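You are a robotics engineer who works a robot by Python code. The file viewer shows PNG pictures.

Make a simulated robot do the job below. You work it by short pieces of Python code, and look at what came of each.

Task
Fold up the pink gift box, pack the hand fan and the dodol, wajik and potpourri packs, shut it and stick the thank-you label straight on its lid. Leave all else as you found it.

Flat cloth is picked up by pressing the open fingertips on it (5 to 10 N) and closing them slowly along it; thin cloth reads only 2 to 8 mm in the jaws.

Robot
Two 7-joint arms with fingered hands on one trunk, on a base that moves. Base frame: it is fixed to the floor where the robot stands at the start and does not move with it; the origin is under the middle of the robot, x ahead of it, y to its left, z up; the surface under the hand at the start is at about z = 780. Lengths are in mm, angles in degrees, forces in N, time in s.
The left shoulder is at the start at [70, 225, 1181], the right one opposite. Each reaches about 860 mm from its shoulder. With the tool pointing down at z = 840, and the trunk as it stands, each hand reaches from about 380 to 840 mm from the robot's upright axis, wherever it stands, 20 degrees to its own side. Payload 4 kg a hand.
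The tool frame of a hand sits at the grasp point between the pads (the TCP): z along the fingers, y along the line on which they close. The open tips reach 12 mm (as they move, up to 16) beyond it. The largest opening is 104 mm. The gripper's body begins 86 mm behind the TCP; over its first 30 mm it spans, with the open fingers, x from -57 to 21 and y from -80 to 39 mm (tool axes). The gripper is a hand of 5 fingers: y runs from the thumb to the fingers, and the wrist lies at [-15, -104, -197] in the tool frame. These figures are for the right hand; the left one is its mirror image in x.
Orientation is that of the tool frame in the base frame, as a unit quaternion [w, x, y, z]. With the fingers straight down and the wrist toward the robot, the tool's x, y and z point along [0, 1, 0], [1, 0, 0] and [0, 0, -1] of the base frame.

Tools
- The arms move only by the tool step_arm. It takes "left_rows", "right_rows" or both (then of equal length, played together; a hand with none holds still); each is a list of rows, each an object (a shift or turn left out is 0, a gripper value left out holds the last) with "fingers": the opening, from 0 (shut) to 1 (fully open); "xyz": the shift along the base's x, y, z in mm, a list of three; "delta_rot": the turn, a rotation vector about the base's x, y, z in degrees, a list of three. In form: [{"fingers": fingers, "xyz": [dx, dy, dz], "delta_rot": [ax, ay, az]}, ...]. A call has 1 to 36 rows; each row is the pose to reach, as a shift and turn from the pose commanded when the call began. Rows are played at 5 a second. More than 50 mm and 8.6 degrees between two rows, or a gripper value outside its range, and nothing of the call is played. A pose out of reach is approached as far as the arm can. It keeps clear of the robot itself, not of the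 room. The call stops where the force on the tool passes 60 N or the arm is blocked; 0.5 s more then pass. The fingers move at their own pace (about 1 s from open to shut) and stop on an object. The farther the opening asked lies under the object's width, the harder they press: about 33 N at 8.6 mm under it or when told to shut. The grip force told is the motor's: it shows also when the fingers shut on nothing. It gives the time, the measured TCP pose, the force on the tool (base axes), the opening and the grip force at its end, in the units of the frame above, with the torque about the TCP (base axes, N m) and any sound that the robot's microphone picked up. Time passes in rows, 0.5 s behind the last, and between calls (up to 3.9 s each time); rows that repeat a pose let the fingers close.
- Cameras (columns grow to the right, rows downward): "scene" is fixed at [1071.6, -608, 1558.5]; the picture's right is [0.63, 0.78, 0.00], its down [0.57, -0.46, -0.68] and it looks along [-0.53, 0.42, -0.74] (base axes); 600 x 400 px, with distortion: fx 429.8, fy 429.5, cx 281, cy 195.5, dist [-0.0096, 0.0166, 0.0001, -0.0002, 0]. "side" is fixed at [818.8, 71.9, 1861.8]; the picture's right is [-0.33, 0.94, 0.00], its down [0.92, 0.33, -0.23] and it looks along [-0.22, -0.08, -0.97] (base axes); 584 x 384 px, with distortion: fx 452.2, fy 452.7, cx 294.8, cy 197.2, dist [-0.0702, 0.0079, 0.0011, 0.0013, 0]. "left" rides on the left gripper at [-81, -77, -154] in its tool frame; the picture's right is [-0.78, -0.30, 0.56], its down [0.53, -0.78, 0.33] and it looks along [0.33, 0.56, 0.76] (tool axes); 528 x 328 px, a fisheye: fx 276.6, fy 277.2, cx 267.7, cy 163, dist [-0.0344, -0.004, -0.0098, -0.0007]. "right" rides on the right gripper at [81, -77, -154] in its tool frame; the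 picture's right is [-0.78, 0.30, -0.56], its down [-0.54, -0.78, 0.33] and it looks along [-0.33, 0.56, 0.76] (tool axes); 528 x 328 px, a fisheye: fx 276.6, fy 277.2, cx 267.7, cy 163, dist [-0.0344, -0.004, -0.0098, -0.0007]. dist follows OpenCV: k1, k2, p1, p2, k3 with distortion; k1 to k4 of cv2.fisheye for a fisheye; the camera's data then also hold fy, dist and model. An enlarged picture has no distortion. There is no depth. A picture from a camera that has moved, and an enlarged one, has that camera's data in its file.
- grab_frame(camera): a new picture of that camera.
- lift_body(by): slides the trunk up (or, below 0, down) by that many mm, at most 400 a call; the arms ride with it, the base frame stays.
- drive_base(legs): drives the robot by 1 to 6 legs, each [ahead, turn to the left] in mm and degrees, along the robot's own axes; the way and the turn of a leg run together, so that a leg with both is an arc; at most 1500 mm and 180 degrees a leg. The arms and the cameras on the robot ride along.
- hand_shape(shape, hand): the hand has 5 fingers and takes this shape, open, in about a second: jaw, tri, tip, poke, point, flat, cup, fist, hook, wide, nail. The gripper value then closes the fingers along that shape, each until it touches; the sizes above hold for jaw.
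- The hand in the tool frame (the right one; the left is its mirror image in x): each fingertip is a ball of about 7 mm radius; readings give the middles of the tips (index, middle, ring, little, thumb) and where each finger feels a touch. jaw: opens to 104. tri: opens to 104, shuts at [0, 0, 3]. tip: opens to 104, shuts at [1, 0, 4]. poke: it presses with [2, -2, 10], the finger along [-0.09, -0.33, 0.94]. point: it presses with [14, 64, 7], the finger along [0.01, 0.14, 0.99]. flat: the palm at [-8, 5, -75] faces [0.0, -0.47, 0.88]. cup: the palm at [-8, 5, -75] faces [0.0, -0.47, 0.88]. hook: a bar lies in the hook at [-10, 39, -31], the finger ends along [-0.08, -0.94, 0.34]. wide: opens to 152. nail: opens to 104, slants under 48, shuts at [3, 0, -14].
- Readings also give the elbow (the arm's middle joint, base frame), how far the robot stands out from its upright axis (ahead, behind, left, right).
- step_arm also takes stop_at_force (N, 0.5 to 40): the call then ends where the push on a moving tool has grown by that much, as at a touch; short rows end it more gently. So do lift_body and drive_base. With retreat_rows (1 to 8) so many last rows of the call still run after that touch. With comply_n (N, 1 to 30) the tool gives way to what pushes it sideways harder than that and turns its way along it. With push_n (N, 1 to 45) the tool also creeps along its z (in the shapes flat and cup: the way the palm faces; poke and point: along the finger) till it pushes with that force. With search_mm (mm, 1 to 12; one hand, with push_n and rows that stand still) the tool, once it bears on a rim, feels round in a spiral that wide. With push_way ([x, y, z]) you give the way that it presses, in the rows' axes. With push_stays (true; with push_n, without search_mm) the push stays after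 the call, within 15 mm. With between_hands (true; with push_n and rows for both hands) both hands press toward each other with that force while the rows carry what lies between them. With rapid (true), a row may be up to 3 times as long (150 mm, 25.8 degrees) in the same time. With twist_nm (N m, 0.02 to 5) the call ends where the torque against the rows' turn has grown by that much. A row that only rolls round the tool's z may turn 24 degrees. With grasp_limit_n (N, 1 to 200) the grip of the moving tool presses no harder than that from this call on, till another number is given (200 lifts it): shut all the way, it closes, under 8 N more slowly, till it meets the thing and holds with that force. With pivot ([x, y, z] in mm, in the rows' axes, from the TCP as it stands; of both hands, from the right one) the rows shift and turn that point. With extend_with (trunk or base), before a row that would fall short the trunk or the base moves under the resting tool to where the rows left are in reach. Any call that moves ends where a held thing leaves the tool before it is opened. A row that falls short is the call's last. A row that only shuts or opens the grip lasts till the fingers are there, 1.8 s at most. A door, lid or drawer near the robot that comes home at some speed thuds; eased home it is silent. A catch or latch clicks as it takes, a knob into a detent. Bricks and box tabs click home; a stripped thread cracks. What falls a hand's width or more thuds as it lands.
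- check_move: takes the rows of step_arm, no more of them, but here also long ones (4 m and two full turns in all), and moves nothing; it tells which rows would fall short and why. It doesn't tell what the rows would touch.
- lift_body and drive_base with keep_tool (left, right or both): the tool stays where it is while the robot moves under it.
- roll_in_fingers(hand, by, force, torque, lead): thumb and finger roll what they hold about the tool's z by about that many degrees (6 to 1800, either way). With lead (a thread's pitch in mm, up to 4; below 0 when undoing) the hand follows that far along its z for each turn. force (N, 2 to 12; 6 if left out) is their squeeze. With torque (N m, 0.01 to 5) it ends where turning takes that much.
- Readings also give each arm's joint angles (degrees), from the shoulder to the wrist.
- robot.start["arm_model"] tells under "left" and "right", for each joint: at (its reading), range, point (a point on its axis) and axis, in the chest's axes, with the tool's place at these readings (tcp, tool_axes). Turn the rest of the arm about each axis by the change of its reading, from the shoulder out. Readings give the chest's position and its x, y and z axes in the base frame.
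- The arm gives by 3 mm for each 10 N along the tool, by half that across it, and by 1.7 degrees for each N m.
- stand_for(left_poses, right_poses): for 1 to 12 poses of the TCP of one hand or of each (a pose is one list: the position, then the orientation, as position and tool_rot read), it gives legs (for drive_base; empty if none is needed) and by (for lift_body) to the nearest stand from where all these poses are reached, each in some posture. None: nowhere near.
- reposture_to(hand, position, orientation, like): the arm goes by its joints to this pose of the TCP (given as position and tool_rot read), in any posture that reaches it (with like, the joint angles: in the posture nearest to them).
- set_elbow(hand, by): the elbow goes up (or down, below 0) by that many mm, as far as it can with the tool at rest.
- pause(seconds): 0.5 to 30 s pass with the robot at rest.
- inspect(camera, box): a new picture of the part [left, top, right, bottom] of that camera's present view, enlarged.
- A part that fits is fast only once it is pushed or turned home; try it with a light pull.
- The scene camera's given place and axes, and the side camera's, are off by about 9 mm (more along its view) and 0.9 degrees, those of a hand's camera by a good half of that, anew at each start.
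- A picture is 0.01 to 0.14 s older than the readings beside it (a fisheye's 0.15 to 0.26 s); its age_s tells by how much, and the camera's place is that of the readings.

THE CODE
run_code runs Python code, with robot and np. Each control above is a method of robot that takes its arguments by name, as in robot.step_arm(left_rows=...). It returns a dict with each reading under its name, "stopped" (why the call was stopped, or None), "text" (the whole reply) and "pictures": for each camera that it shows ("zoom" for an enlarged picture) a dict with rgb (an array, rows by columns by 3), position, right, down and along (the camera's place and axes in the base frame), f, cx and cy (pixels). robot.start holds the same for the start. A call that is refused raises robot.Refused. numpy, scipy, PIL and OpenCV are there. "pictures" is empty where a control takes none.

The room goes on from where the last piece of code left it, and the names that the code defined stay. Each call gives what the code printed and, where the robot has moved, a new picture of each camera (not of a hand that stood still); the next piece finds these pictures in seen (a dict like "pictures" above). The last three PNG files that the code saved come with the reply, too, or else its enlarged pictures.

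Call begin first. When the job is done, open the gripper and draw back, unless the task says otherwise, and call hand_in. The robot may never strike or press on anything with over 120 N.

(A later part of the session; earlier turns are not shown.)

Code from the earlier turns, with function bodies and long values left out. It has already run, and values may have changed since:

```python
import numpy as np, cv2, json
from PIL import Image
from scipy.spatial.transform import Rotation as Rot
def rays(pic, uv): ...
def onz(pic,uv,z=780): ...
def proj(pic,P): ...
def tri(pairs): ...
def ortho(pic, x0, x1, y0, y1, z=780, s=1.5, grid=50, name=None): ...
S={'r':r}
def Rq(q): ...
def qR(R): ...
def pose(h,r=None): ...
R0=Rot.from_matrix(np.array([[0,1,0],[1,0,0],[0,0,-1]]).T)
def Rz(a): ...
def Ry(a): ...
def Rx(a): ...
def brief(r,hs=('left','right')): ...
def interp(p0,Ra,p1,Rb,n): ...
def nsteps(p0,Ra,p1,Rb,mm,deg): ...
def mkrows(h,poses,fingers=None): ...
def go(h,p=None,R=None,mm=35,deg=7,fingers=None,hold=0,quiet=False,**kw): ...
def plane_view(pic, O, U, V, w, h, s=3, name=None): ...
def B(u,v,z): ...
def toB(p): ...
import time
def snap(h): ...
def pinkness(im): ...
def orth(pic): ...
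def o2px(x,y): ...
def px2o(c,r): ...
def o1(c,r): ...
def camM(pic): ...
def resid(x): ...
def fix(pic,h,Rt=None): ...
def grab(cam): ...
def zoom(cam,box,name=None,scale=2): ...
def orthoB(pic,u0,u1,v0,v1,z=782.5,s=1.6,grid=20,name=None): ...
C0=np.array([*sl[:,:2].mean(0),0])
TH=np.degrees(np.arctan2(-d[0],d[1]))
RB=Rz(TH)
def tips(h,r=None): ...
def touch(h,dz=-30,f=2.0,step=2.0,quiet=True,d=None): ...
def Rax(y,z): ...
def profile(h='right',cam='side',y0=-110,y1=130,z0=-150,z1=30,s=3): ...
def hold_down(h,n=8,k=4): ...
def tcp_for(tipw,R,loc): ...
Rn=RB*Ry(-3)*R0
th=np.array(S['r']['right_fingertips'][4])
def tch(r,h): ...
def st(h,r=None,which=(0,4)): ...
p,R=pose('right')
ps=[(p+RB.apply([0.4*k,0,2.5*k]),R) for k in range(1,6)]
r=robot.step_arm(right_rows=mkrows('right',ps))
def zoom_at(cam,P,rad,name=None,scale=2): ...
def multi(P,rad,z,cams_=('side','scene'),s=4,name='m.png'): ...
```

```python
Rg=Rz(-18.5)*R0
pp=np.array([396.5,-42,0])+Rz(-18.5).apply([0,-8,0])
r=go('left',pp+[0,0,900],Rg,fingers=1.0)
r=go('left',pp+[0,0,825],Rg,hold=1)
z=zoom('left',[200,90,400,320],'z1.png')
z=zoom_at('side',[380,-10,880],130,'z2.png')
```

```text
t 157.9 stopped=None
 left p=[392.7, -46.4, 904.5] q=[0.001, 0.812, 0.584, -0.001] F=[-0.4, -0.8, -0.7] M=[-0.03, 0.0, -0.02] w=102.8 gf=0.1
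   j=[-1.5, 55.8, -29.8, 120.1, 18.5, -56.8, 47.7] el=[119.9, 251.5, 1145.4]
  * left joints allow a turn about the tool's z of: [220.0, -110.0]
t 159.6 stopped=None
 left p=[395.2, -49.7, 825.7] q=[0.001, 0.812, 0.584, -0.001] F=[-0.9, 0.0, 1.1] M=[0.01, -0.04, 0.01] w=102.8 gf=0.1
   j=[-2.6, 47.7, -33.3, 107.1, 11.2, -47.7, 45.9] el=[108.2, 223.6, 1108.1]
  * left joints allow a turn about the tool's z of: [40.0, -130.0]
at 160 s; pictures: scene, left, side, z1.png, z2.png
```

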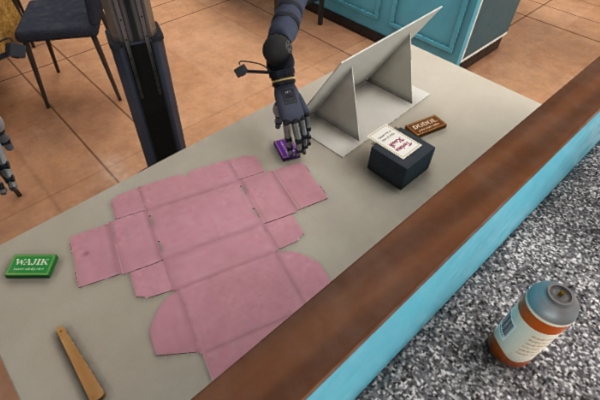

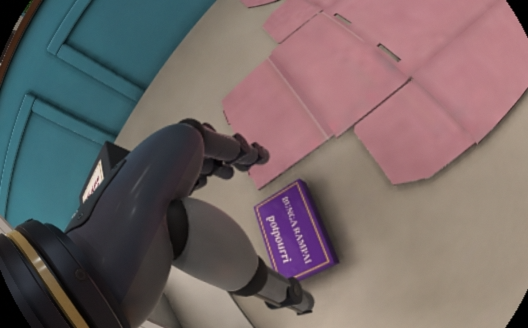

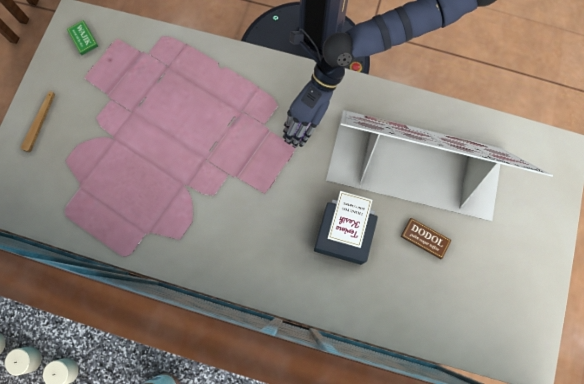

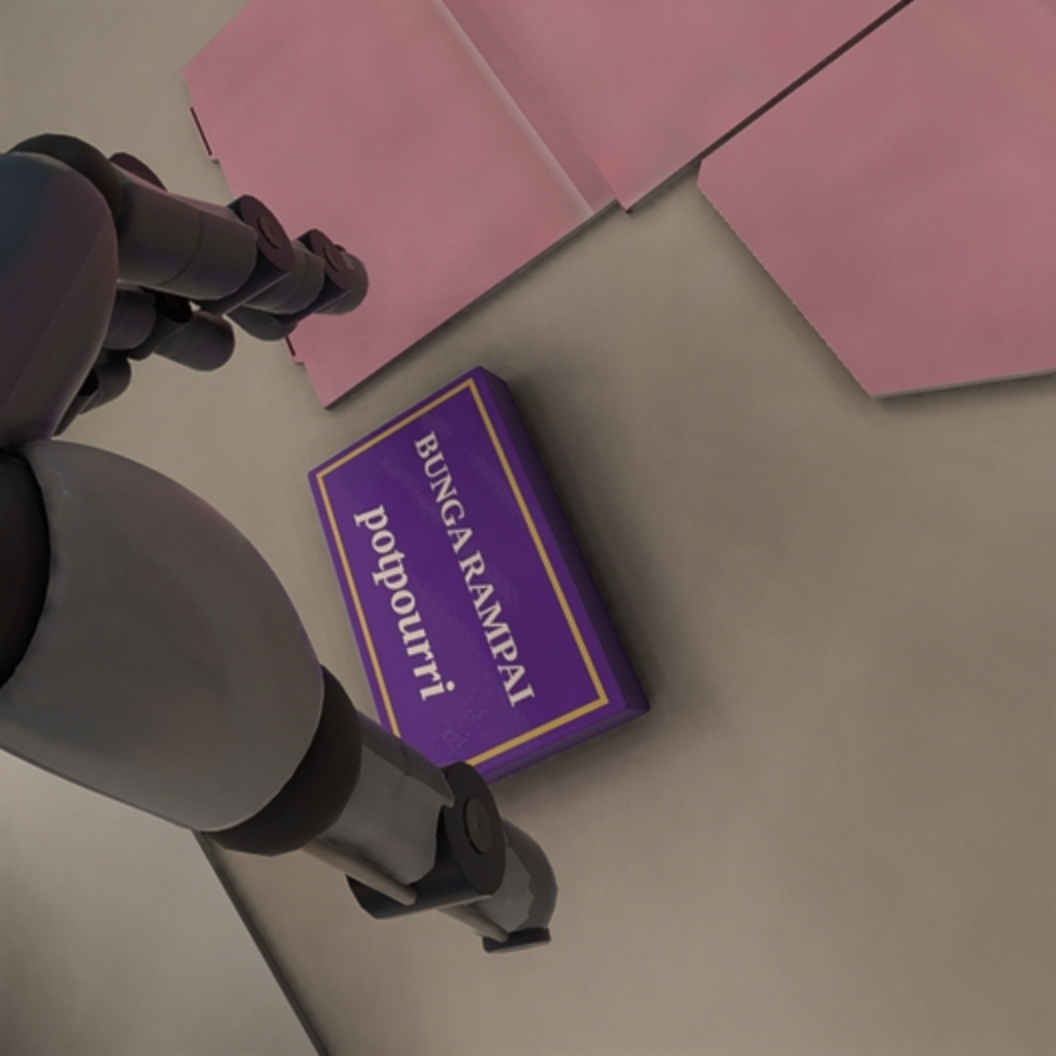

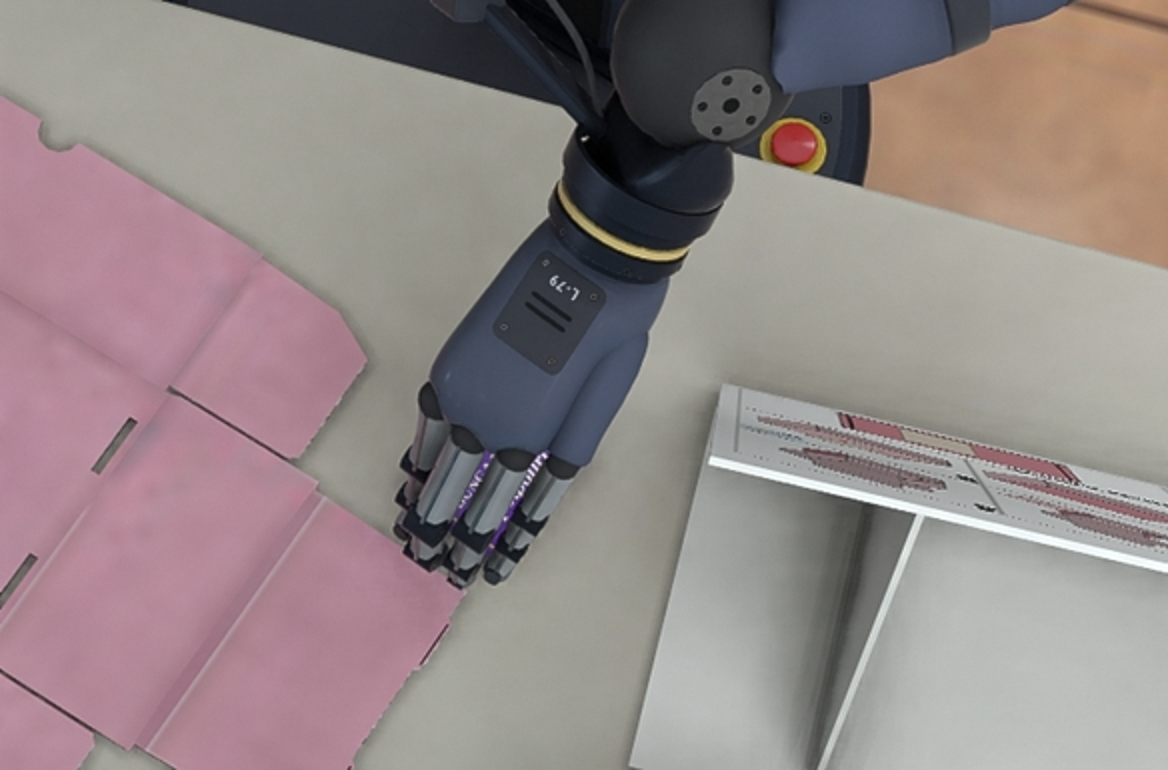

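```python
def setf(h,f,n=4,**kw):
    r=robot.step_arm(**{h+'_rows':[{'fingers':float(f)}]*n},**kw);S['r']=r;return r
setf('left',0.86)
go('left',pp+[-1,0,803],Rg,quiet=True,mm=8,stop_at_force=3);st('left')
r=touch('left',-12,2,1.0);st('left')
go('left',pose('left')[0]+[0,0,1.5],quiet=True)
r=setf('left',0.0,6,grasp_limit_n=10);st('left');print(r['left_gripper_force'])
go('left',pose('left')[0]+[0,0,40],quiet=True,mm=10);st('left')
zoom('left',[200,90,400,320],'z1.png',1.5)
print(robot.check_move(left_rows=mkrows('left',[(np.array([690,-45,830.]),Rz(-10)*R0),(np.array([690,-45,795.]),Rz(-10)*R0)]))['text'])
```

```text
left tcp [-127.1  264.5  804.5] tips [[-76.9, 256.4, 800.4], [-179.6, 267.3, 801.6]] F [ 0.2 -0.4  0.1] touch None w 89.9 stop None []
left tcp [-126.   265.3  792.4] tips [[-74.2, 256.7, 788.6], [-178.6, 268.1, 789.5]] F [-0.2 -0.5  0.5] touch None w 90.3 stop stopped in row 11 (left hand): the force on the tool changed by as much as was asked; the commanded pose now lies on the row's line, as far along as the tool got []
left tcp [-127.   264.8  796.6] tips [[-87.9, 257.3, 792.9], [-171.6, 266.2, 793.6]] F [0.3 0.8 0. ] touch [[-5.7, 34.8, 3.8], [11.1, 35.4, 4.2], [27.3, 34.3, 2.6], None, [-0.8, -38.7, 3.2]] w 70.2 stop None []
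10.1
left tcp [-127.1  265.5  837.8] tips [[-88.0, 258.0, 834.1], [-171.7, 266.9, 834.8]] F [-0.2  0.1 -0.6] touch [[-6.1, 35.0, 3.5], [10.7, 35.5, 3.7], [26.9, 34.3, 3.0], None, [-2.1, -38.6, 3.2]] w 70.2 stop None []
left hand would fall short: row 2 (row 2: the arm is stretched; short by 29.0 mm and 0.0 degrees; the last pose is in reach with the trunk moved by -150.0 mm; with extend_with the robot looks for a place from which the rows are in reach)
left fingertips at the last pose, as now bent (base frame): [[727.0, -59.0, 789.0], [730.0, -42.0, 789.0], [732.0, -25.0, 792.0], [732.0, -10.0, 805.0], [645.0, -39.0, 790.0]]
at 169 s; pictures: scene, left, side, z1.png
```

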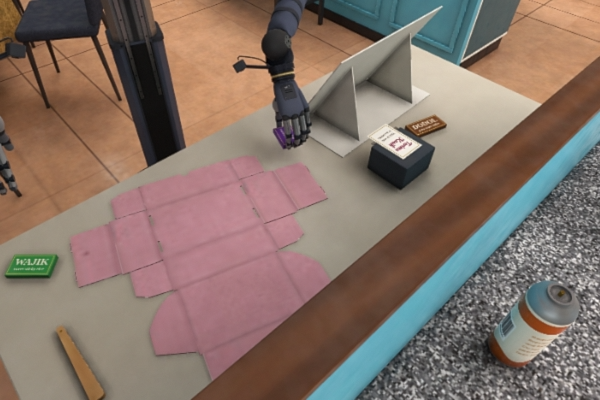

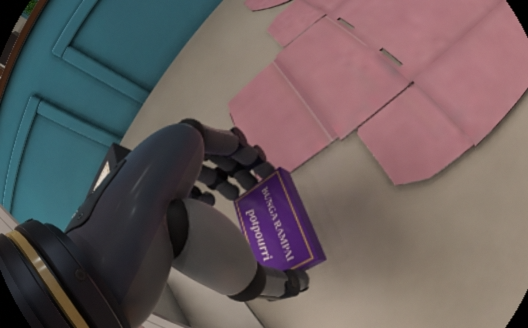

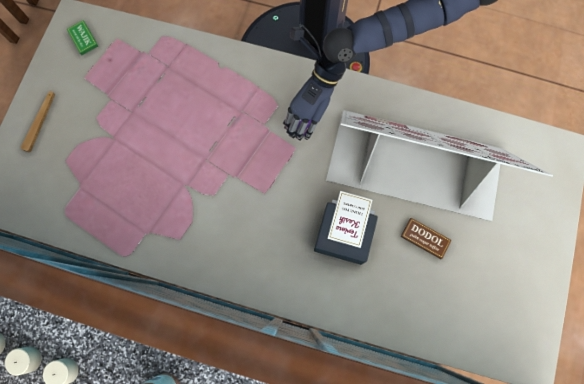

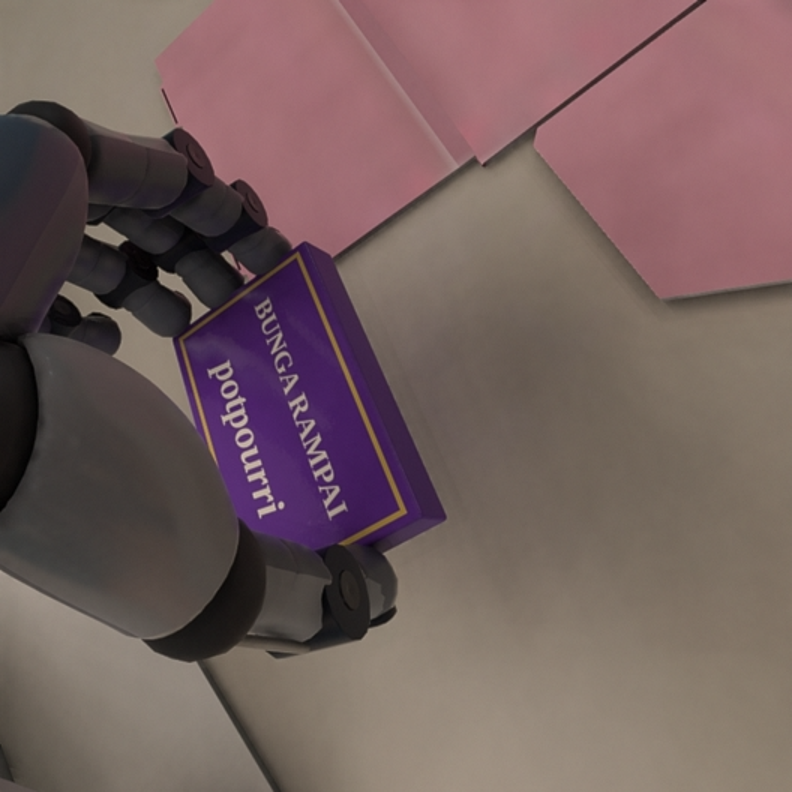

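```python
go('left',B(-50,200,980),Rz(-18.5)*R0,quiet=True)
def base_pose():
    r=S['r'];a=np.array(r['chest axes']);return np.array(r['chest position'][:2]),np.degrees(np.arctan2(a[0][1],a[0][0]))
def drive_to(x,y,hd,back=False):
    p,h=base_pose();d=np.array([x,y])-p;L=np.linalg.norm(d);a=np.degrees(np.arctan2(d[1],d[0]))
    w=lambda t:(t+180)%360-180
    if back: a=w(a+180);L=-L
    legs=[[0,float(w(a-h))],[float(L),0],[0,float(w(hd-a))]]
    legs=[l for l in legs if abs(l[0])>1 or abs(l[1])>0.3]
    print(np.round(legs,1));r=robot.drive_base(legs=legs);S['r']=r;print(r['stopped'],base_pose(),r['chest position']);return r
drive_to(-10,-390,0)
brief(S['r'])
print(robot.check_move(left_rows=mkrows('left',[(np.array([700,-45,830.]),Rz(0)*R0),(np.array([700,-45,795.]),Rz(0)*R0)]))['text'])
```

```text
[[  0.  -50.5]
 [208.4   0. ]
 [  0.   66.3]]
None (array([  -7.5, -389. ]), np.float64(-0.4411687834228592)) [-7.5, -389.0, 1337.9]
t 177.4 stopped=None
 left p=[498.0, -180.7, 979.0] q=[0.0, 0.723, 0.69, -0.001] F=[0.4, 0.3, -0.1] M=[0.01, 0.0, -0.02] w=68.9 gf=10.1
   j=[20.4, 41.0, -33.9, 117.3, 22.7, -78.1, 41.5] el=[169.4, 42.0, 1104.8]
 right p=[483.2, -708.4, 1003.0] q=[-0.001, 0.71, 0.704, 0.003] F=[0.2, 0.1, -0.2] M=[-0.02, -0.02, -0.03] w=103.0 gf=0.1
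   j=[40.7, 71.4, -59.9, 118.3, 39.1, -57.2, 55.6] el=[144.3, -922.3, 1252.0]
  * left_touch: [[-5.7, 35.5, 4.2], [11.0, 35.3, 3.6], [27.3, 34.8, 2.3], -, [0.6, -38.2, 3.1]]
left hand would fall short: row 2 (row 2: the arm is stretched; short by 16.0 mm and 0.0 degrees; the last pose is in reach with the trunk moved by -150.0 mm; with extend_with the robot looks for a place from which the rows are in reach)
left fingertips at the last pose, as now bent (base frame): [[739.0, -51.0, 791.0], [739.0, -34.0, 791.0], [738.0, -17.0, 794.0], [735.0, -2.0, 807.0], [654.0, -45.0, 792.0]]
at 177 s; pictures: scene, right, left, side
```

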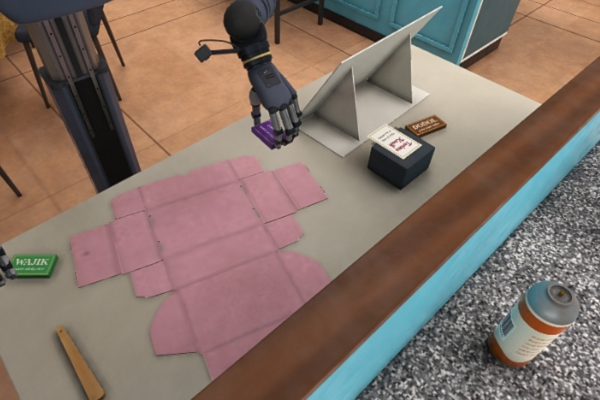

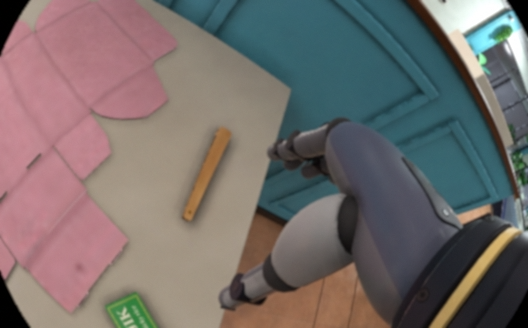

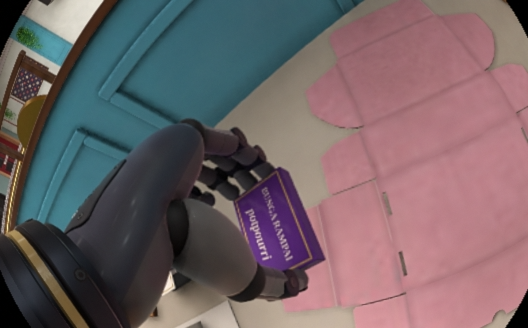

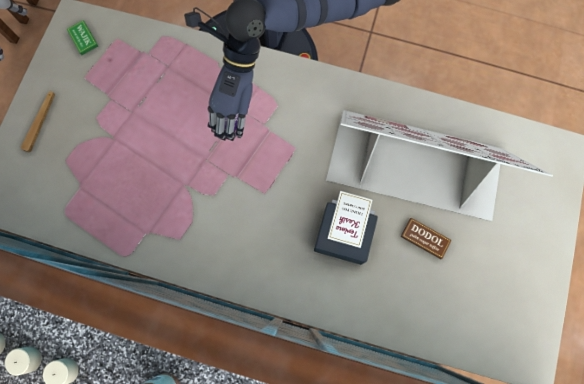

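```python
r=robot.lift_body(by=-70);S['r']=r
r=go('left',[705,-80,860],R0)
go('left',[705,-80,804],R0,quiet=True,mm=15)
r=touch('left',-14,1.5,1.0);st('left')
setf('left',0.9,4);
go('left',pose('left')[0]+[0,0,60],quiet=True,mm=20)
go('left',[500,-200,980],R0,quiet=True)
Rg=Rz(-38.5)*R0
pw=np.array([345,-698,0])+Rz(-38.5).apply([0,10,0])
print(robot.check_move(right_rows=mkrows('right',[(pw+[0,0,850],Rg),(pw+[0,0,792],Rg)]))['text'])
```

```text
t 180.7 stopped=None
 left p=[709.0, -83.3, 857.0] q=[0.0, 0.707, 0.707, -0.001] F=[0.0, -0.2, -0.2] M=[0.04, 0.01, 0.01] w=69.1 gf=10.1
   j=[46.9, 26.1, -34.5, 53.6, 34.6, -52.7, 11.4] el=[295.1, -29.8, 1072.4]
  * left_touch: [[-6.4, 34.7, 4.1], [10.8, 35.0, 4.0], [28.1, 35.2, 4.4], -, [-0.2, -39.3, 2.9]]
  * left joints allow a turn about the tool's z of: [40.0, -70.0]
left tcp [177.5 320.6 795.6] tips [[216.4, 325.0, 792.2], [134.1, 307.0, 791.6]] F [-0.   0.8  0.5] touch [[-7.0, 34.9, 3.4], [10.9, 34.9, 4.0], [27.6, 34.1, 3.0], None, [-0.7, -38.3, 3.2]] w 68.5 stop stopped in row 13 (left hand): the force on the tool changed by as much as was asked; the commanded pose now lies on the row's line, as far along as the tool got []
every row is in reach
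right fingertips at the last pose, as now bent (base frame): [[400.0, -721.0, 789.0], [391.0, -736.0, 788.0], [381.0, -749.0, 791.0], [370.0, -758.0, 810.0], [305.0, -653.0, 790.0]]
at 190 s; pictures: scene, right, left, side
```

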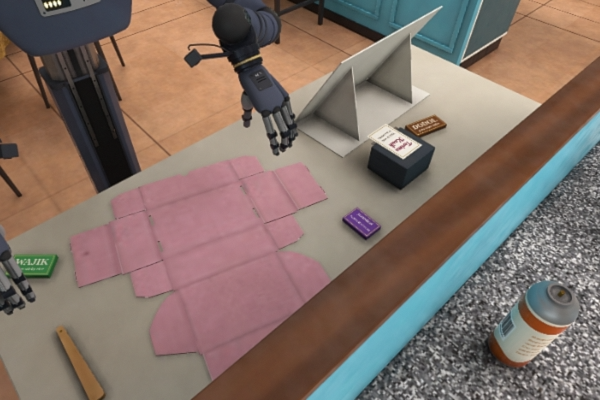

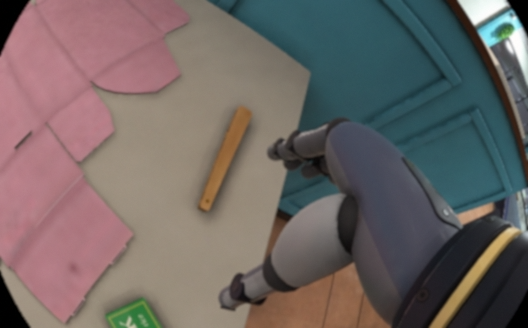

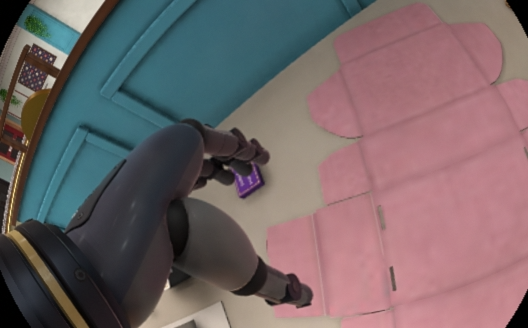

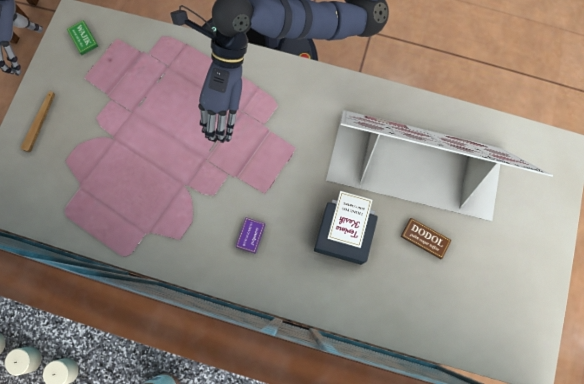

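```python
def pick(h,P,R,f_open,grip=10,zs=830,up=50):
    P=np.array([P[0],P[1],0.])
    go(h,P+[0,0,zs+40],R,fingers=f_open,quiet=True)
    go(h,P+[0,0,zs],R,quiet=True,mm=20)
    r=go(h,P+[0,0,802],R,quiet=True,mm=8,stop_at_force=3)
    if r['stopped']: print('early touch');st(h);return False
    touch(h,-14,2,1.0);st(h)
    robot.step_arm(**{h+'_rows':[{'xyz':[0,0,1.2]}]})
    r=setf(h,0.0,6,grasp_limit_n=grip);st(h)
    go(h,pose(h)[0]+[0,0,up],quiet=True,mm=10);st(h);return True
ok=pick('right',pw,Rg,0.72)
print(robot.check_move(right_rows=mkrows('right',[(np.array([765,-690,830.]),R0),(np.array([765,-690,792.]),R0)]))['text'])
```

```text
right tcp [   5.1 -360.9  792.5] tips [[48.2, -372.7, 788.7], [-36.4, -344.2, 790.1]] F [ 0.5 -0.7  1.5] touch [None, [-7.3, 44.8, 11.7], None, None, None] w 72.5 stop stopped in row 12 (right hand): the force on the tool changed by as much as was asked; the commanded pose now lies on the row's line, as far along as the tool got []
right tcp [   5.5 -362.3  791.8] tips [[36.4, -368.5, 787.6], [-24.5, -349.9, 789.2]] F [0.5 0.5 1. ] touch [[5.6, 25.7, 4.0], [-11.8, 25.1, 4.0], [-27.2, 24.8, 0.3], None, [-0.1, -25.8, 2.8]] w 46.3 stop None []
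right tcp [   4.3 -361.8  842. ] tips [[34.4, -368.3, 837.8], [-25.7, -349.4, 839.4]] F [0.3 0.7 0. ] touch [[6.1, 26.7, 3.6], [-11.2, 25.4, 3.2], [-26.9, 25.1, -0.4], None, [0.4, -27.2, 3.1]] w 46.0 stop None []
right hand would fall short: row 1, 2 (row 1: the arm is stretched; short by 12.0 mm and 1.0 degrees; the last pose is in reach with the trunk moved by -100.0 mm; with extend_with the robot looks for a place from which the rows are in reach)
right fingertips at the last pose, as now bent (base frame): [[796.0, -684.0, 790.0], [796.0, -701.0, 790.0], [796.0, -717.0, 794.0], [793.0, -733.0, 806.0], [734.0, -690.0, 790.0]]
at 202 s; pictures: scene, right, side
```

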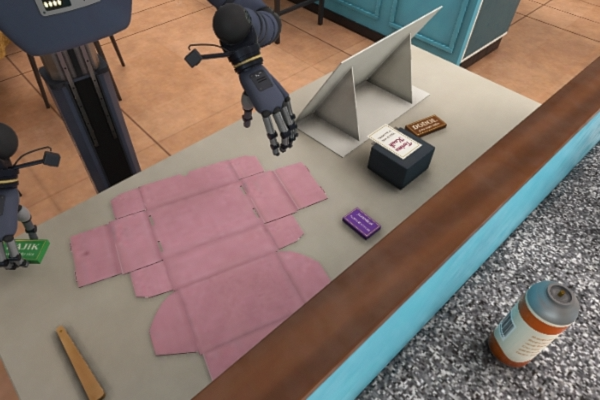

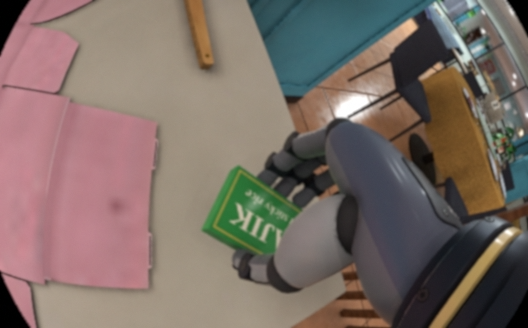

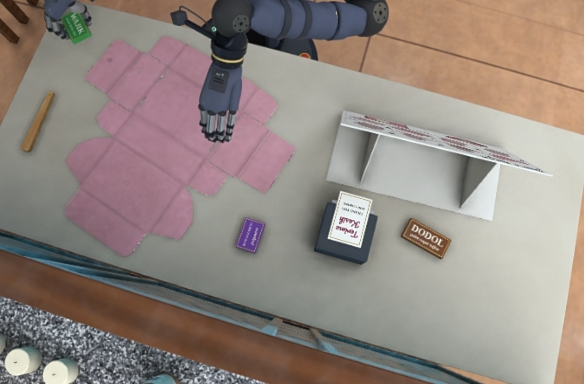

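```python
go('right',[560,-690,870],R0,quiet=True)
r=robot.drive_base(legs=[[50,0]]);S['r']=r;print(r['stopped'],base_pose())
print(robot.check_move(right_rows=mkrows('right',[(np.array([758,-690,830.]),R0),(np.array([758,-690,790.]),R0)]))['text'])
go('right',[758,-690,840],R0)
go('right',[758,-690,801],R0,quiet=True,mm=12)
r=touch('right',-14,1.5,1.0);st('right')
setf('right',0.65,4)
go('right',pose('right')[0]+[0,0,60],quiet=True,mm=20)
go('right',[540,-640,980],R0,fingers=1.0,quiet=True)
r=robot.drive_base(legs=[[-200,0]]);S['r']=r;print(r['stopped'],base_pose())
```

```text
None (array([  43.1, -389.9]), np.float64(-0.48700239744609125))
every row is in reach
right fingertips at the last pose, as now bent (base frame): [[788.0, -684.0, 786.0], [788.0, -701.0, 786.0], [788.0, -718.0, 790.0], [785.0, -733.0, 802.0], [726.0, -690.0, 788.0]]
t 207.3 stopped=None
 right p=[760.2, -689.4, 839.8] q=[0.001, 0.708, 0.707, 0.002] F=[0.3, 0.5, -1.1] M=[0.04, -0.01, -0.02] w=45.8 gf=10.5
   j=[56.7, 30.3, -64.6, 49.8, 49.8, -41.8, 23.2] el=[359.2, -769.9, 1114.2]
  * right_touch: [[4.9, 26.8, 4.0], [-10.9, 24.9, 4.2], [-27.0, 23.8, 0.3], -, [-0.6, -26.6, 2.8]]
  * right joints allow a turn about the tool's z of: [60.0, -30.0]
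right tcp [ 395.4 -251.3  792.5] tips [[423.4, -238.4, 788.2], [365.0, -260.6, 789.0]] F [ 0.2  0.7 -0.1] touch [[4.9, 26.2, 4.9], [-10.0, 25.2, 4.0], [-27.5, 25.2, 0.2], None, [-1.0, -27.6, 3.0]] w 46.4 stop stopped in row 11 (right hand): the force on the tool changed by as much as was asked; the commanded pose now lies on the row's line, as far along as the tool got []
None (array([-159.1, -388.1]), np.float64(-0.15469822876935715))
at 218 s; pictures: scene, right, left, side
```

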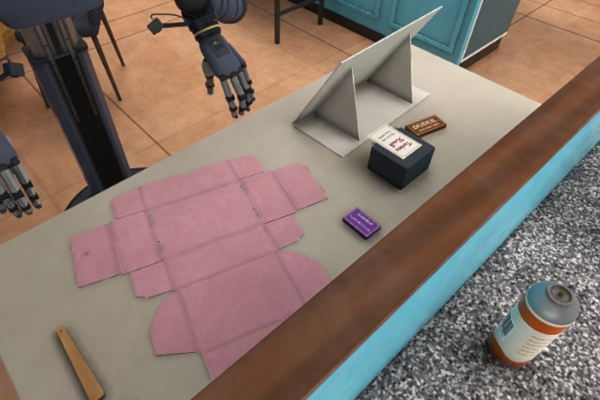

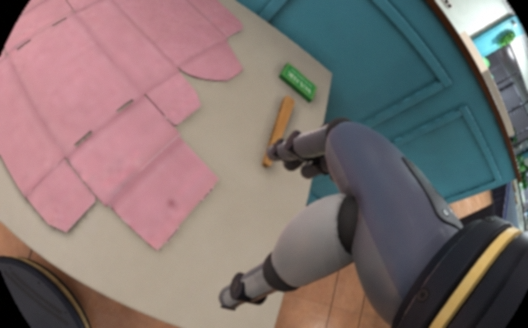

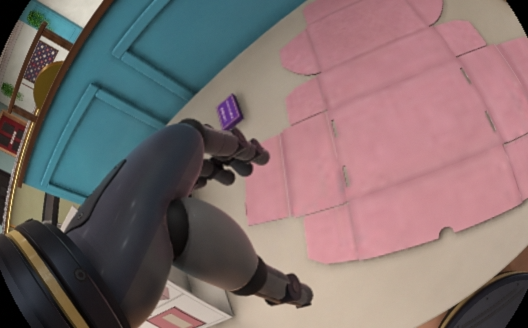

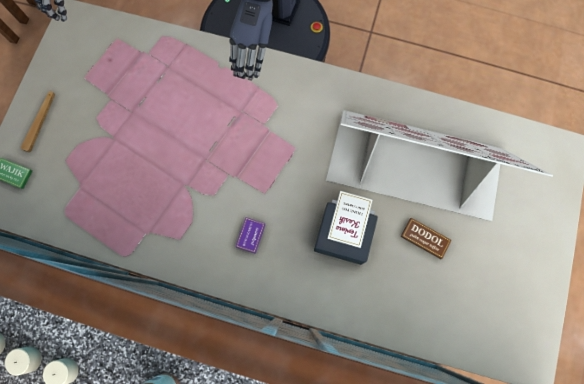

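```python
PAN={}
def addp(name,parent,pt,ax,poly): PAN[name]=dict(parent=parent,pt=np.array([*pt,0.]),ax=np.array([*ax,0.]),poly=np.array([[a,b,0.] for a,b in poly]))
addp('base',None,(0,0),(1,0),[(-77,122),(77,122),(77,-122),(-77,-122)])
addp('F','base',(-77,0),(0,1),[(-77,119),(-160,119),(-160,11),(-152,8),(-149,0),(-152,-8),(-160,-11),(-160,-119),(-77,-119)])
addp('K','base',(77,0),(0,-1),[(77,119),(161,119),(161,-119),(77,-119)])
addp('lid','K',(161,0),(0,-1),[(161,110),(310,110),(310,-110),(161,-110)])
addp('tuck','lid',(310,0),(0,-1),[(310,105),(370,104),(383,99),(389,85),(389,-85),(383,-99),(370,-104),(310,-105)])
for s,n in((1,'L'),(-1,'R')):
    m=lambda P:[(a,s*b) for a,b in P]
    addp('eF'+n,'F',(0,s*119),(s,0),m([(-80,119),(-80,191),(-141,191),(-154,166),(-158,119)]))
    addp('eK'+n,'K',(0,s*119),(s,0),m([(80,119),(80,191),(142,191),(155,166),(159,119)]))
    addp('d'+n,'lid',(0,s*110),(s,0),m([(163,110),(166,125),(175,143),(190,160),(210,175),(226,184),(280,184),(304,110)]))
    addp('o'+n,'base',(0,s*122),(s,0),m([(-78,122),(-78,204),(78,204),(78,122)]))
    addp('s'+n,'o'+n,(0,s*204),(s,0),m([(-74,204),(-74,212),(74,212),(74,204)]))
    addp('i'+n,'s'+n,(0,s*212),(s,0),m([(-74,212),(-71.5,293),(71.5,293),(74,212)]))
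ANG={k:0. for k in PAN}
ZB=782.5
def fold(name,P,ang=None):
    ang=ang or ANG;P=np.atleast_2d(np.array(P,float))
    if P.shape[1]==2: P=np.c_[P,np.zeros(len(P))]
    while PAN[name]['parent']:
        p=PAN[name];P=Rot.from_rotvec(p['ax']*np.radians(ang[name])).apply(P-p['pt'])+p['pt'];name=p['parent']
    return P
def W(P,c=None,th=None):
    c=C0 if c is None else c;th=TH if th is None else th
    return Rz(th).apply(P)+np.array([c[0],c[1],ZB])
def overlay(pic,name=None,scale=2,ang=None,only=None,extra=None):
    im=np.ascontiguousarray(cv2.resize(pic['rgb'],None,fx=scale,fy=scale,interpolation=cv2.INTER_CUBIC))
    for k,p in PAN.items():
        if only and k not in only: continue
        P=p['poly'];P=np.vstack([np.linspace(P[i],P[(i+1)%len(P)],6) for i in range(len(P))])
        uv=(proj(pic,W(fold(k,P,ang)))+.5)*scale-.5
        if np.abs(uv).max()<1e4: cv2.polylines(im,[np.round(uv*8).astype(np.int32)],True,(0,255,255),1,cv2.LINE_AA,3)
    if extra is not None:
        for q in (proj(pic,extra)+.5)*scale-.5: cv2.circle(im,(int(q[0]),int(q[1])),3,(255,255,0),-1)
    if name: Image.fromarray(im).save(name)
    return im
def pinkmask(pic):
    f=cv2.GaussianBlur(pic['rgb'],(0,0),0.6).astype(np.float32);r,g,b=f[...,0],f[...,1],f[...,2];s=f.sum(2)/3+10
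    return (((r-g)/s>0.17)&((b-g)/s>-0.06)&(r>b+5)).astype(np.uint8)
def render(pic,ang,c,th,sc=2):
    H,Wd=pic['rgb'].shape[:2];m=np.zeros((H*sc,Wd*sc),np.uint8)
    for k,p in PAN.items():
        P=p['poly']
        if pic.get('model'): P=np.vstack([np.linspace(P[i],P[(i+1)%len(P)],4) for i in range(len(P))])
        uv=(proj(pic,W(fold(k,P,ang),c,th))+.5)*sc-.5
        cv2.fillPoly(m,[np.round(uv*16).astype(np.int32)],255,cv2.LINE_8,4)
    return cv2.resize(m,(Wd,H),interpolation=cv2.INTER_AREA).astype(np.float32)/255
from scipy.optimize import minimize
def tablemask(pic):
    f=cv2.GaussianBlur(pic['rgb'],(0,0),0.6).astype(np.float32);r,g,b=f[...,0],f[...,1],f[...,2];s=f.sum(2)/3+10
    return ((((r-g)/s<0.15)&((r-b)/s>-0.03)&(s>95))|(((b-g)/s<-0.12)&(s>110))).astype(np.uint8)
def fitbox(pics,free=(),base=True,step=None):
    global C0,TH,RB
    ws=[]
    for p in pics:
        pm=pinkmask(p).astype(np.float32);ws.append(cv2.GaussianBlur(tablemask(p)*(1-pm)-pm,(0,0),0.7))
    x0=np.array(([C0[0],C0[1],TH] if base else [])+[ANG[k] for k in free],float)
    def un(x):
        a=dict(ANG);a.update(zip(free,x[3:] if base else x));return (a,x[:2],x[2]) if base else (a,C0,TH)
    def f(x):
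        a,c,th=un(x);return sum(float((render(p,a,c,th)*w).sum()) for p,w in zip(pics,ws))
    sc=np.array(([4,4,1.5] if base else [])+[8.]*len(free));x=x0;fx=f(x)
    for lv in(2,1,.5,.25,.12,.06):
        for it in range(12):
            imp=False
            for i in range(len(x)):
                for sg in(1,-1):
                    while True:
                        y=x.copy();y[i]+=sg*sc[i]*lv;fy=f(y)
                        if fy<fx: x,fx,imp=y,fy,True
                        else: break
            if not imp: break
    a,c,th=un(x);ANG.update(a);C0=np.array([c[0],c[1],0.]);TH=float(th);RB=Rz(TH)
    print('C0',C0[:2],'TH %.1f'%TH,{k:round(float(ANG[k]),1) for k in free})
def boxpics(margin=40,cams_=('side','scene')):
    P=np.vstack([W(fold(k,p['poly'])) for k,p in PAN.items()]);P=np.vstack([P+[a,b,0] for a in(-margin,margin) for b in(-margin,margin)])
    out=[]
    for c in cams_:
        pic=grab(c);uv=proj(pic,P);H,Wd=pic['rgb'].shape[:2]
        out.append(zoom(c,[max(0,uv[:,0].min()),max(0,uv[:,1].min()),min(Wd,uv[:,0].max()),min(H,uv[:,1].max())]))
    return out
def show(pics,name='m.png',scale=1.6,ov=True,**kw):
    ims=[overlay(p,scale=scale,**kw) if ov else cv2.resize(p['rgb'],None,fx=scale,fy=scale,interpolation=cv2.INTER_CUBIC) for p in pics];H=max(i.shape[0] for i in ims)
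    Image.fromarray(np.hstack([np.pad(i,((0,H-i.shape[0]),(0,0),(0,0))) for i in ims])).save(name)
t0=time.time();pics=boxpics();fitbox(pics);show(pics);print(time.time()-t0)
ortho(grab('side'),180,330,-820,100,z=781,s=1.5,grid=20,name='o1.png')
```

```text
C0 [ 451.5 -342.6] TH -13.8 {}
7.496887445449829
at 218 s; pictures: m.png, o1.png
```

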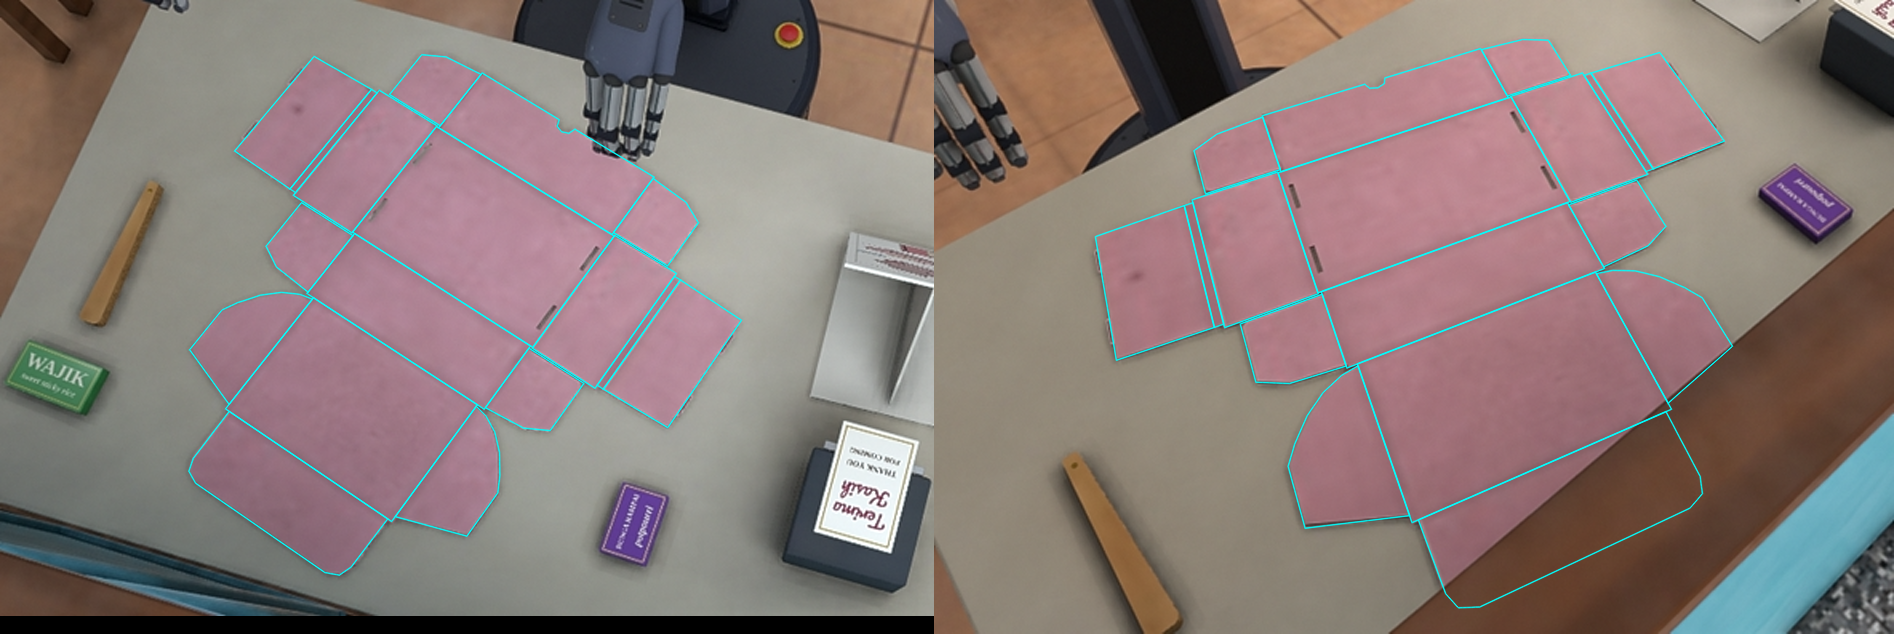

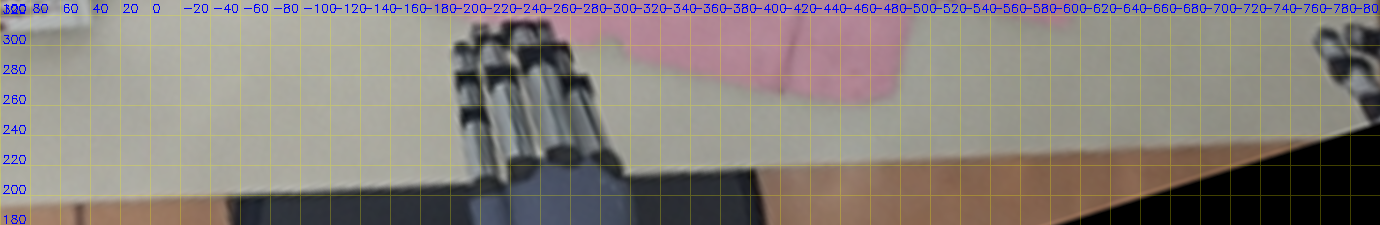

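```python
S['r']=robot.hand_shape(shape='poke',hand='left');S['r']=robot.hand_shape(shape='poke',hand='right')
def go2(pl,Rl,pr,Rr,mm=35,deg=7,fl=None,fr=None,hold=0,quiet=True,**kw):
    a,Ra=pose('left');b,Rb=pose('right');pl=np.array(pl,float);pr=np.array(pr,float)
    n=max(nsteps(a,Ra,pl,Rl,mm,deg),nsteps(b,Rb,pr,Rr,mm,deg))
    A=interp(a,Ra,pl,Rl,n);Bb=interp(b,Rb,pr,Rr,n);A+=[A[-1]]*hold;Bb+=[Bb[-1]]*hold
    r=robot.step_arm(left_rows=mkrows('left',A,fl),right_rows=mkrows('right',Bb,fr),**kw);S['r']=r
    if not quiet or r['stopped'] or 'short' in r['text']: brief(r)
    return r
RLp=Rz(-55)*R0;RRp=Rz(40)*R0
go2(B(20,95,850),RLp,B(20,-95,850),RRp,quiet=False)
go2(B(20,95,801),RLp,B(20,-95,801),RRp)
r=robot.step_arm(left_rows=[{}]*5,right_rows=[{}]*5,push_n=6);S['r']=r;st('left');st('right')
def slide(c1,th1,hs=('left','right'),n=None,push=6):
    global C0,TH,RB
    c1=np.array([c1[0],c1[1],0.]);n=n or int(max(4,np.linalg.norm(c1-C0)/9,abs(th1-TH)/1.8));kw={}
    for h in hs:
        p,R=pose(h);ps=[]
        for i in range(1,n+1):
            t=i/n;Q=Rz((th1-TH)*t);ps.append((C0+(c1-C0)*t+Q.apply(p-C0),Q*R))
        kw[h+'_rows']=mkrows(h,ps)
    r=robot.step_arm(**kw,push_n=push,push_way=[0,0,-1]);S['r']=r;C0=c1;TH=th1;RB=Rz(TH)
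    for h in hs: st(h)
slide([380,-372],-5)
pics=boxpics();show(pics)
```

```text
t 224.2 stopped=None
 left p=[492.7, -254.3, 847.0] q=[0.0, 0.954, 0.299, 0.003] F=[1.2, -0.8, -1.7] M=[0.02, 0.0, 0.0] w=0.0 gf=0.0
   j=[47.0, 20.8, -43.5, 58.6, 65.6, -58.6, -40.4] el=[151.8, -58.1, 1064.4]
 right p=[449.0, -441.0, 851.1] q=[0.003, 0.424, 0.906, -0.002] F=[-0.2, -0.4, 0.2] M=[-0.04, -0.04, -0.01] w=0.0 gf=0.0
   j=[54.3, 25.5, -73.2, 77.5, 51.2, -46.9, 12.4] el=[162.3, -737.6, 1097.3]
  * left joints allow a turn about the tool's z of: [30.0, -140.0]
  * right joints allow a turn about the tool's z of: [130.0, -70.0]
left tcp [ 19.6  99.7 792.8] tips [[18.3, 98.8, 789.6], [13.5, 98.1, 833.8]] F [ 0.2 -1.3  5.1] touch [[-4.9, 3.8, 11.1], None, None, None, None] w 0.0 stop None []
right tcp [ 17.1 -95.  792.8] tips [[14.9, -94.5, 789.8], [10.1, -94.4, 833.6]] F [-0.1 -0.6  5.5] touch [[4.5, 2.1, 10.1], None, None, None, None] w 0.0 stop None []
left tcp [ 20.9 100.  793.2] tips [[20.4, 98.5, 790.2], [14.6, 98.3, 834.2]] F [2.  0.1 6.7] touch [[-5.1, 4.1, 10.7], None, None, None, None] w 0.0 stop None []
right tcp [ 16.6 -95.  792.5] tips [[13.3, -94.8, 789.8], [9.6, -94.6, 833.3]] F [1.8 0.9 4.4] touch [[4.8, 1.9, 10.1], None, None, None, None] w 0.0 stop None []
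at 229 s; pictures: scene, right, left, side, m.png
```

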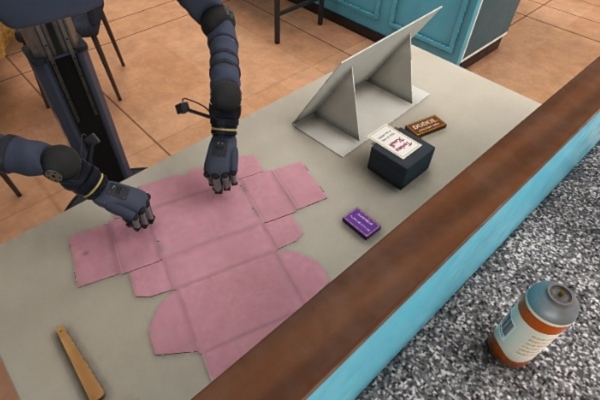

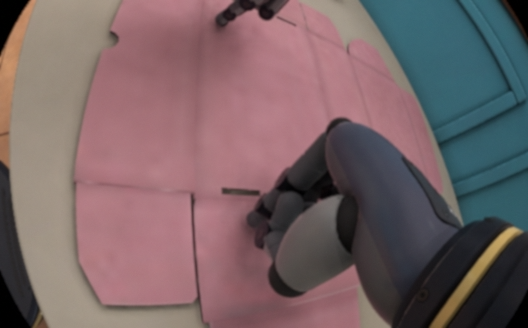

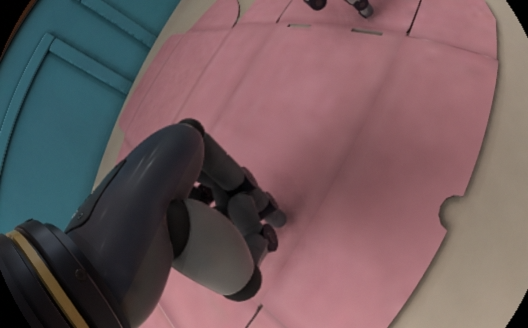

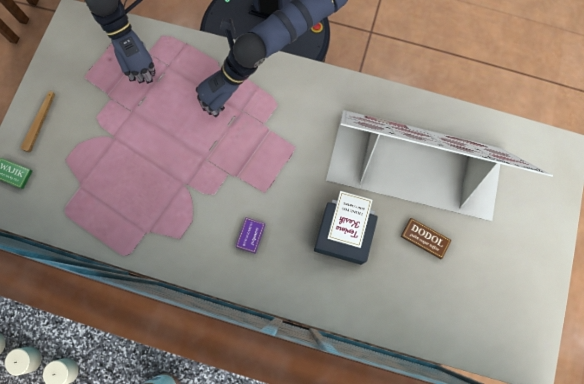

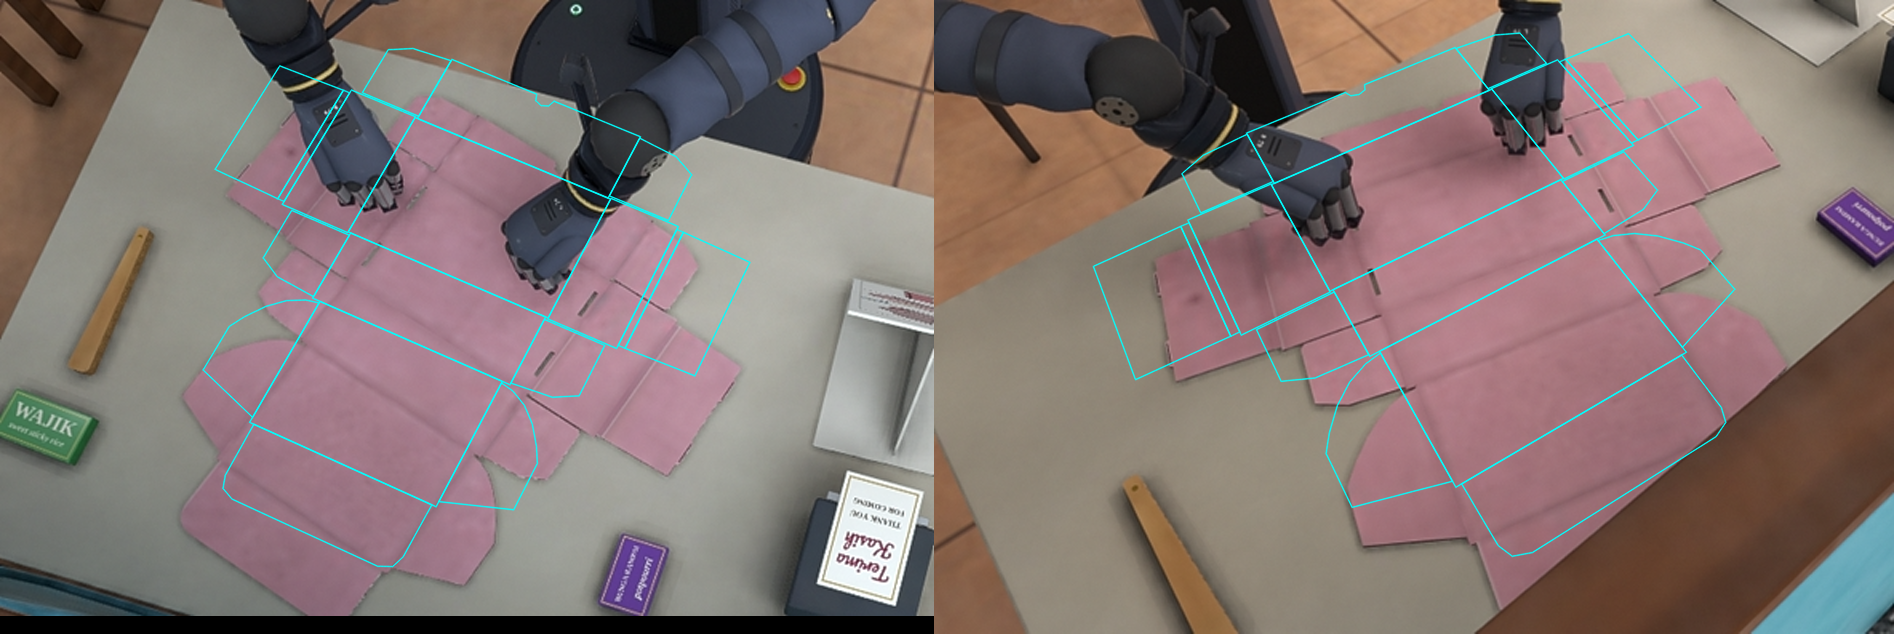

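```python
C0=np.array([451.5,-342.6,0]);TH=-13.8;RB=Rz(TH)
go2(pose('left')[0]+[0,0,60],pose('left')[1],pose('right')[0]+[0,0,60],pose('right')[1])
go2(B(30,110,860),RLp,B(30,-110,860),RRp)
S['r']=robot.hand_shape(shape='jaw',hand='left');S['r']=robot.hand_shape(shape='jaw',hand='right')
go2(B(30,110,801),RLp,B(30,-110,801),RRp,fl=1.0,fr=1.0)
r=robot.step_arm(left_rows=[{}]*5,right_rows=[{}]*5,push_n=6);S['r']=r;st('left');st('right')
slide([410,-360],-9)
pics=boxpics();show(pics)
```

```text
left tcp [ 29.  110.2 794.3] tips [[69.8, 66.9, 792.1], [-14.8, 148.9, 792.1]] F [-1.3 -0.   4. ] touch [None, [10.6, 63.0, 10.6], None, None, None] w 103.5 stop None []
right tcp [  32.3 -108.9  794. ] tips [[59.6, -61.3, 790.5], [-3.0, -156.8, 791.9]] F [ 0.1 -0.3  3. ] touch [None, [-8.8, 60.9, 12.7], None, None, None] w 96.9 stop None []
left tcp [ 29.6 110.5 793. ] tips [[70.6, 67.4, 791.4], [-14.6, 148.8, 790.2]] F [2.4 0.4 5.6] touch [None, [9.2, 62.8, 11.3], None, None, None] w 104.0 stop None []
right tcp [  32.7 -108.5  793.4] tips [[63.1, -56.7, 791.3], [-2.5, -155.9, 792.4]] F [1.7 0.3 7.7] touch [None, [-8.1, 62.1, 10.9], None, None, [0.1, -58.5, 9.4]] w 97.1 stop None []
at 237 s; pictures: scene, right, left, side, m.png
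```

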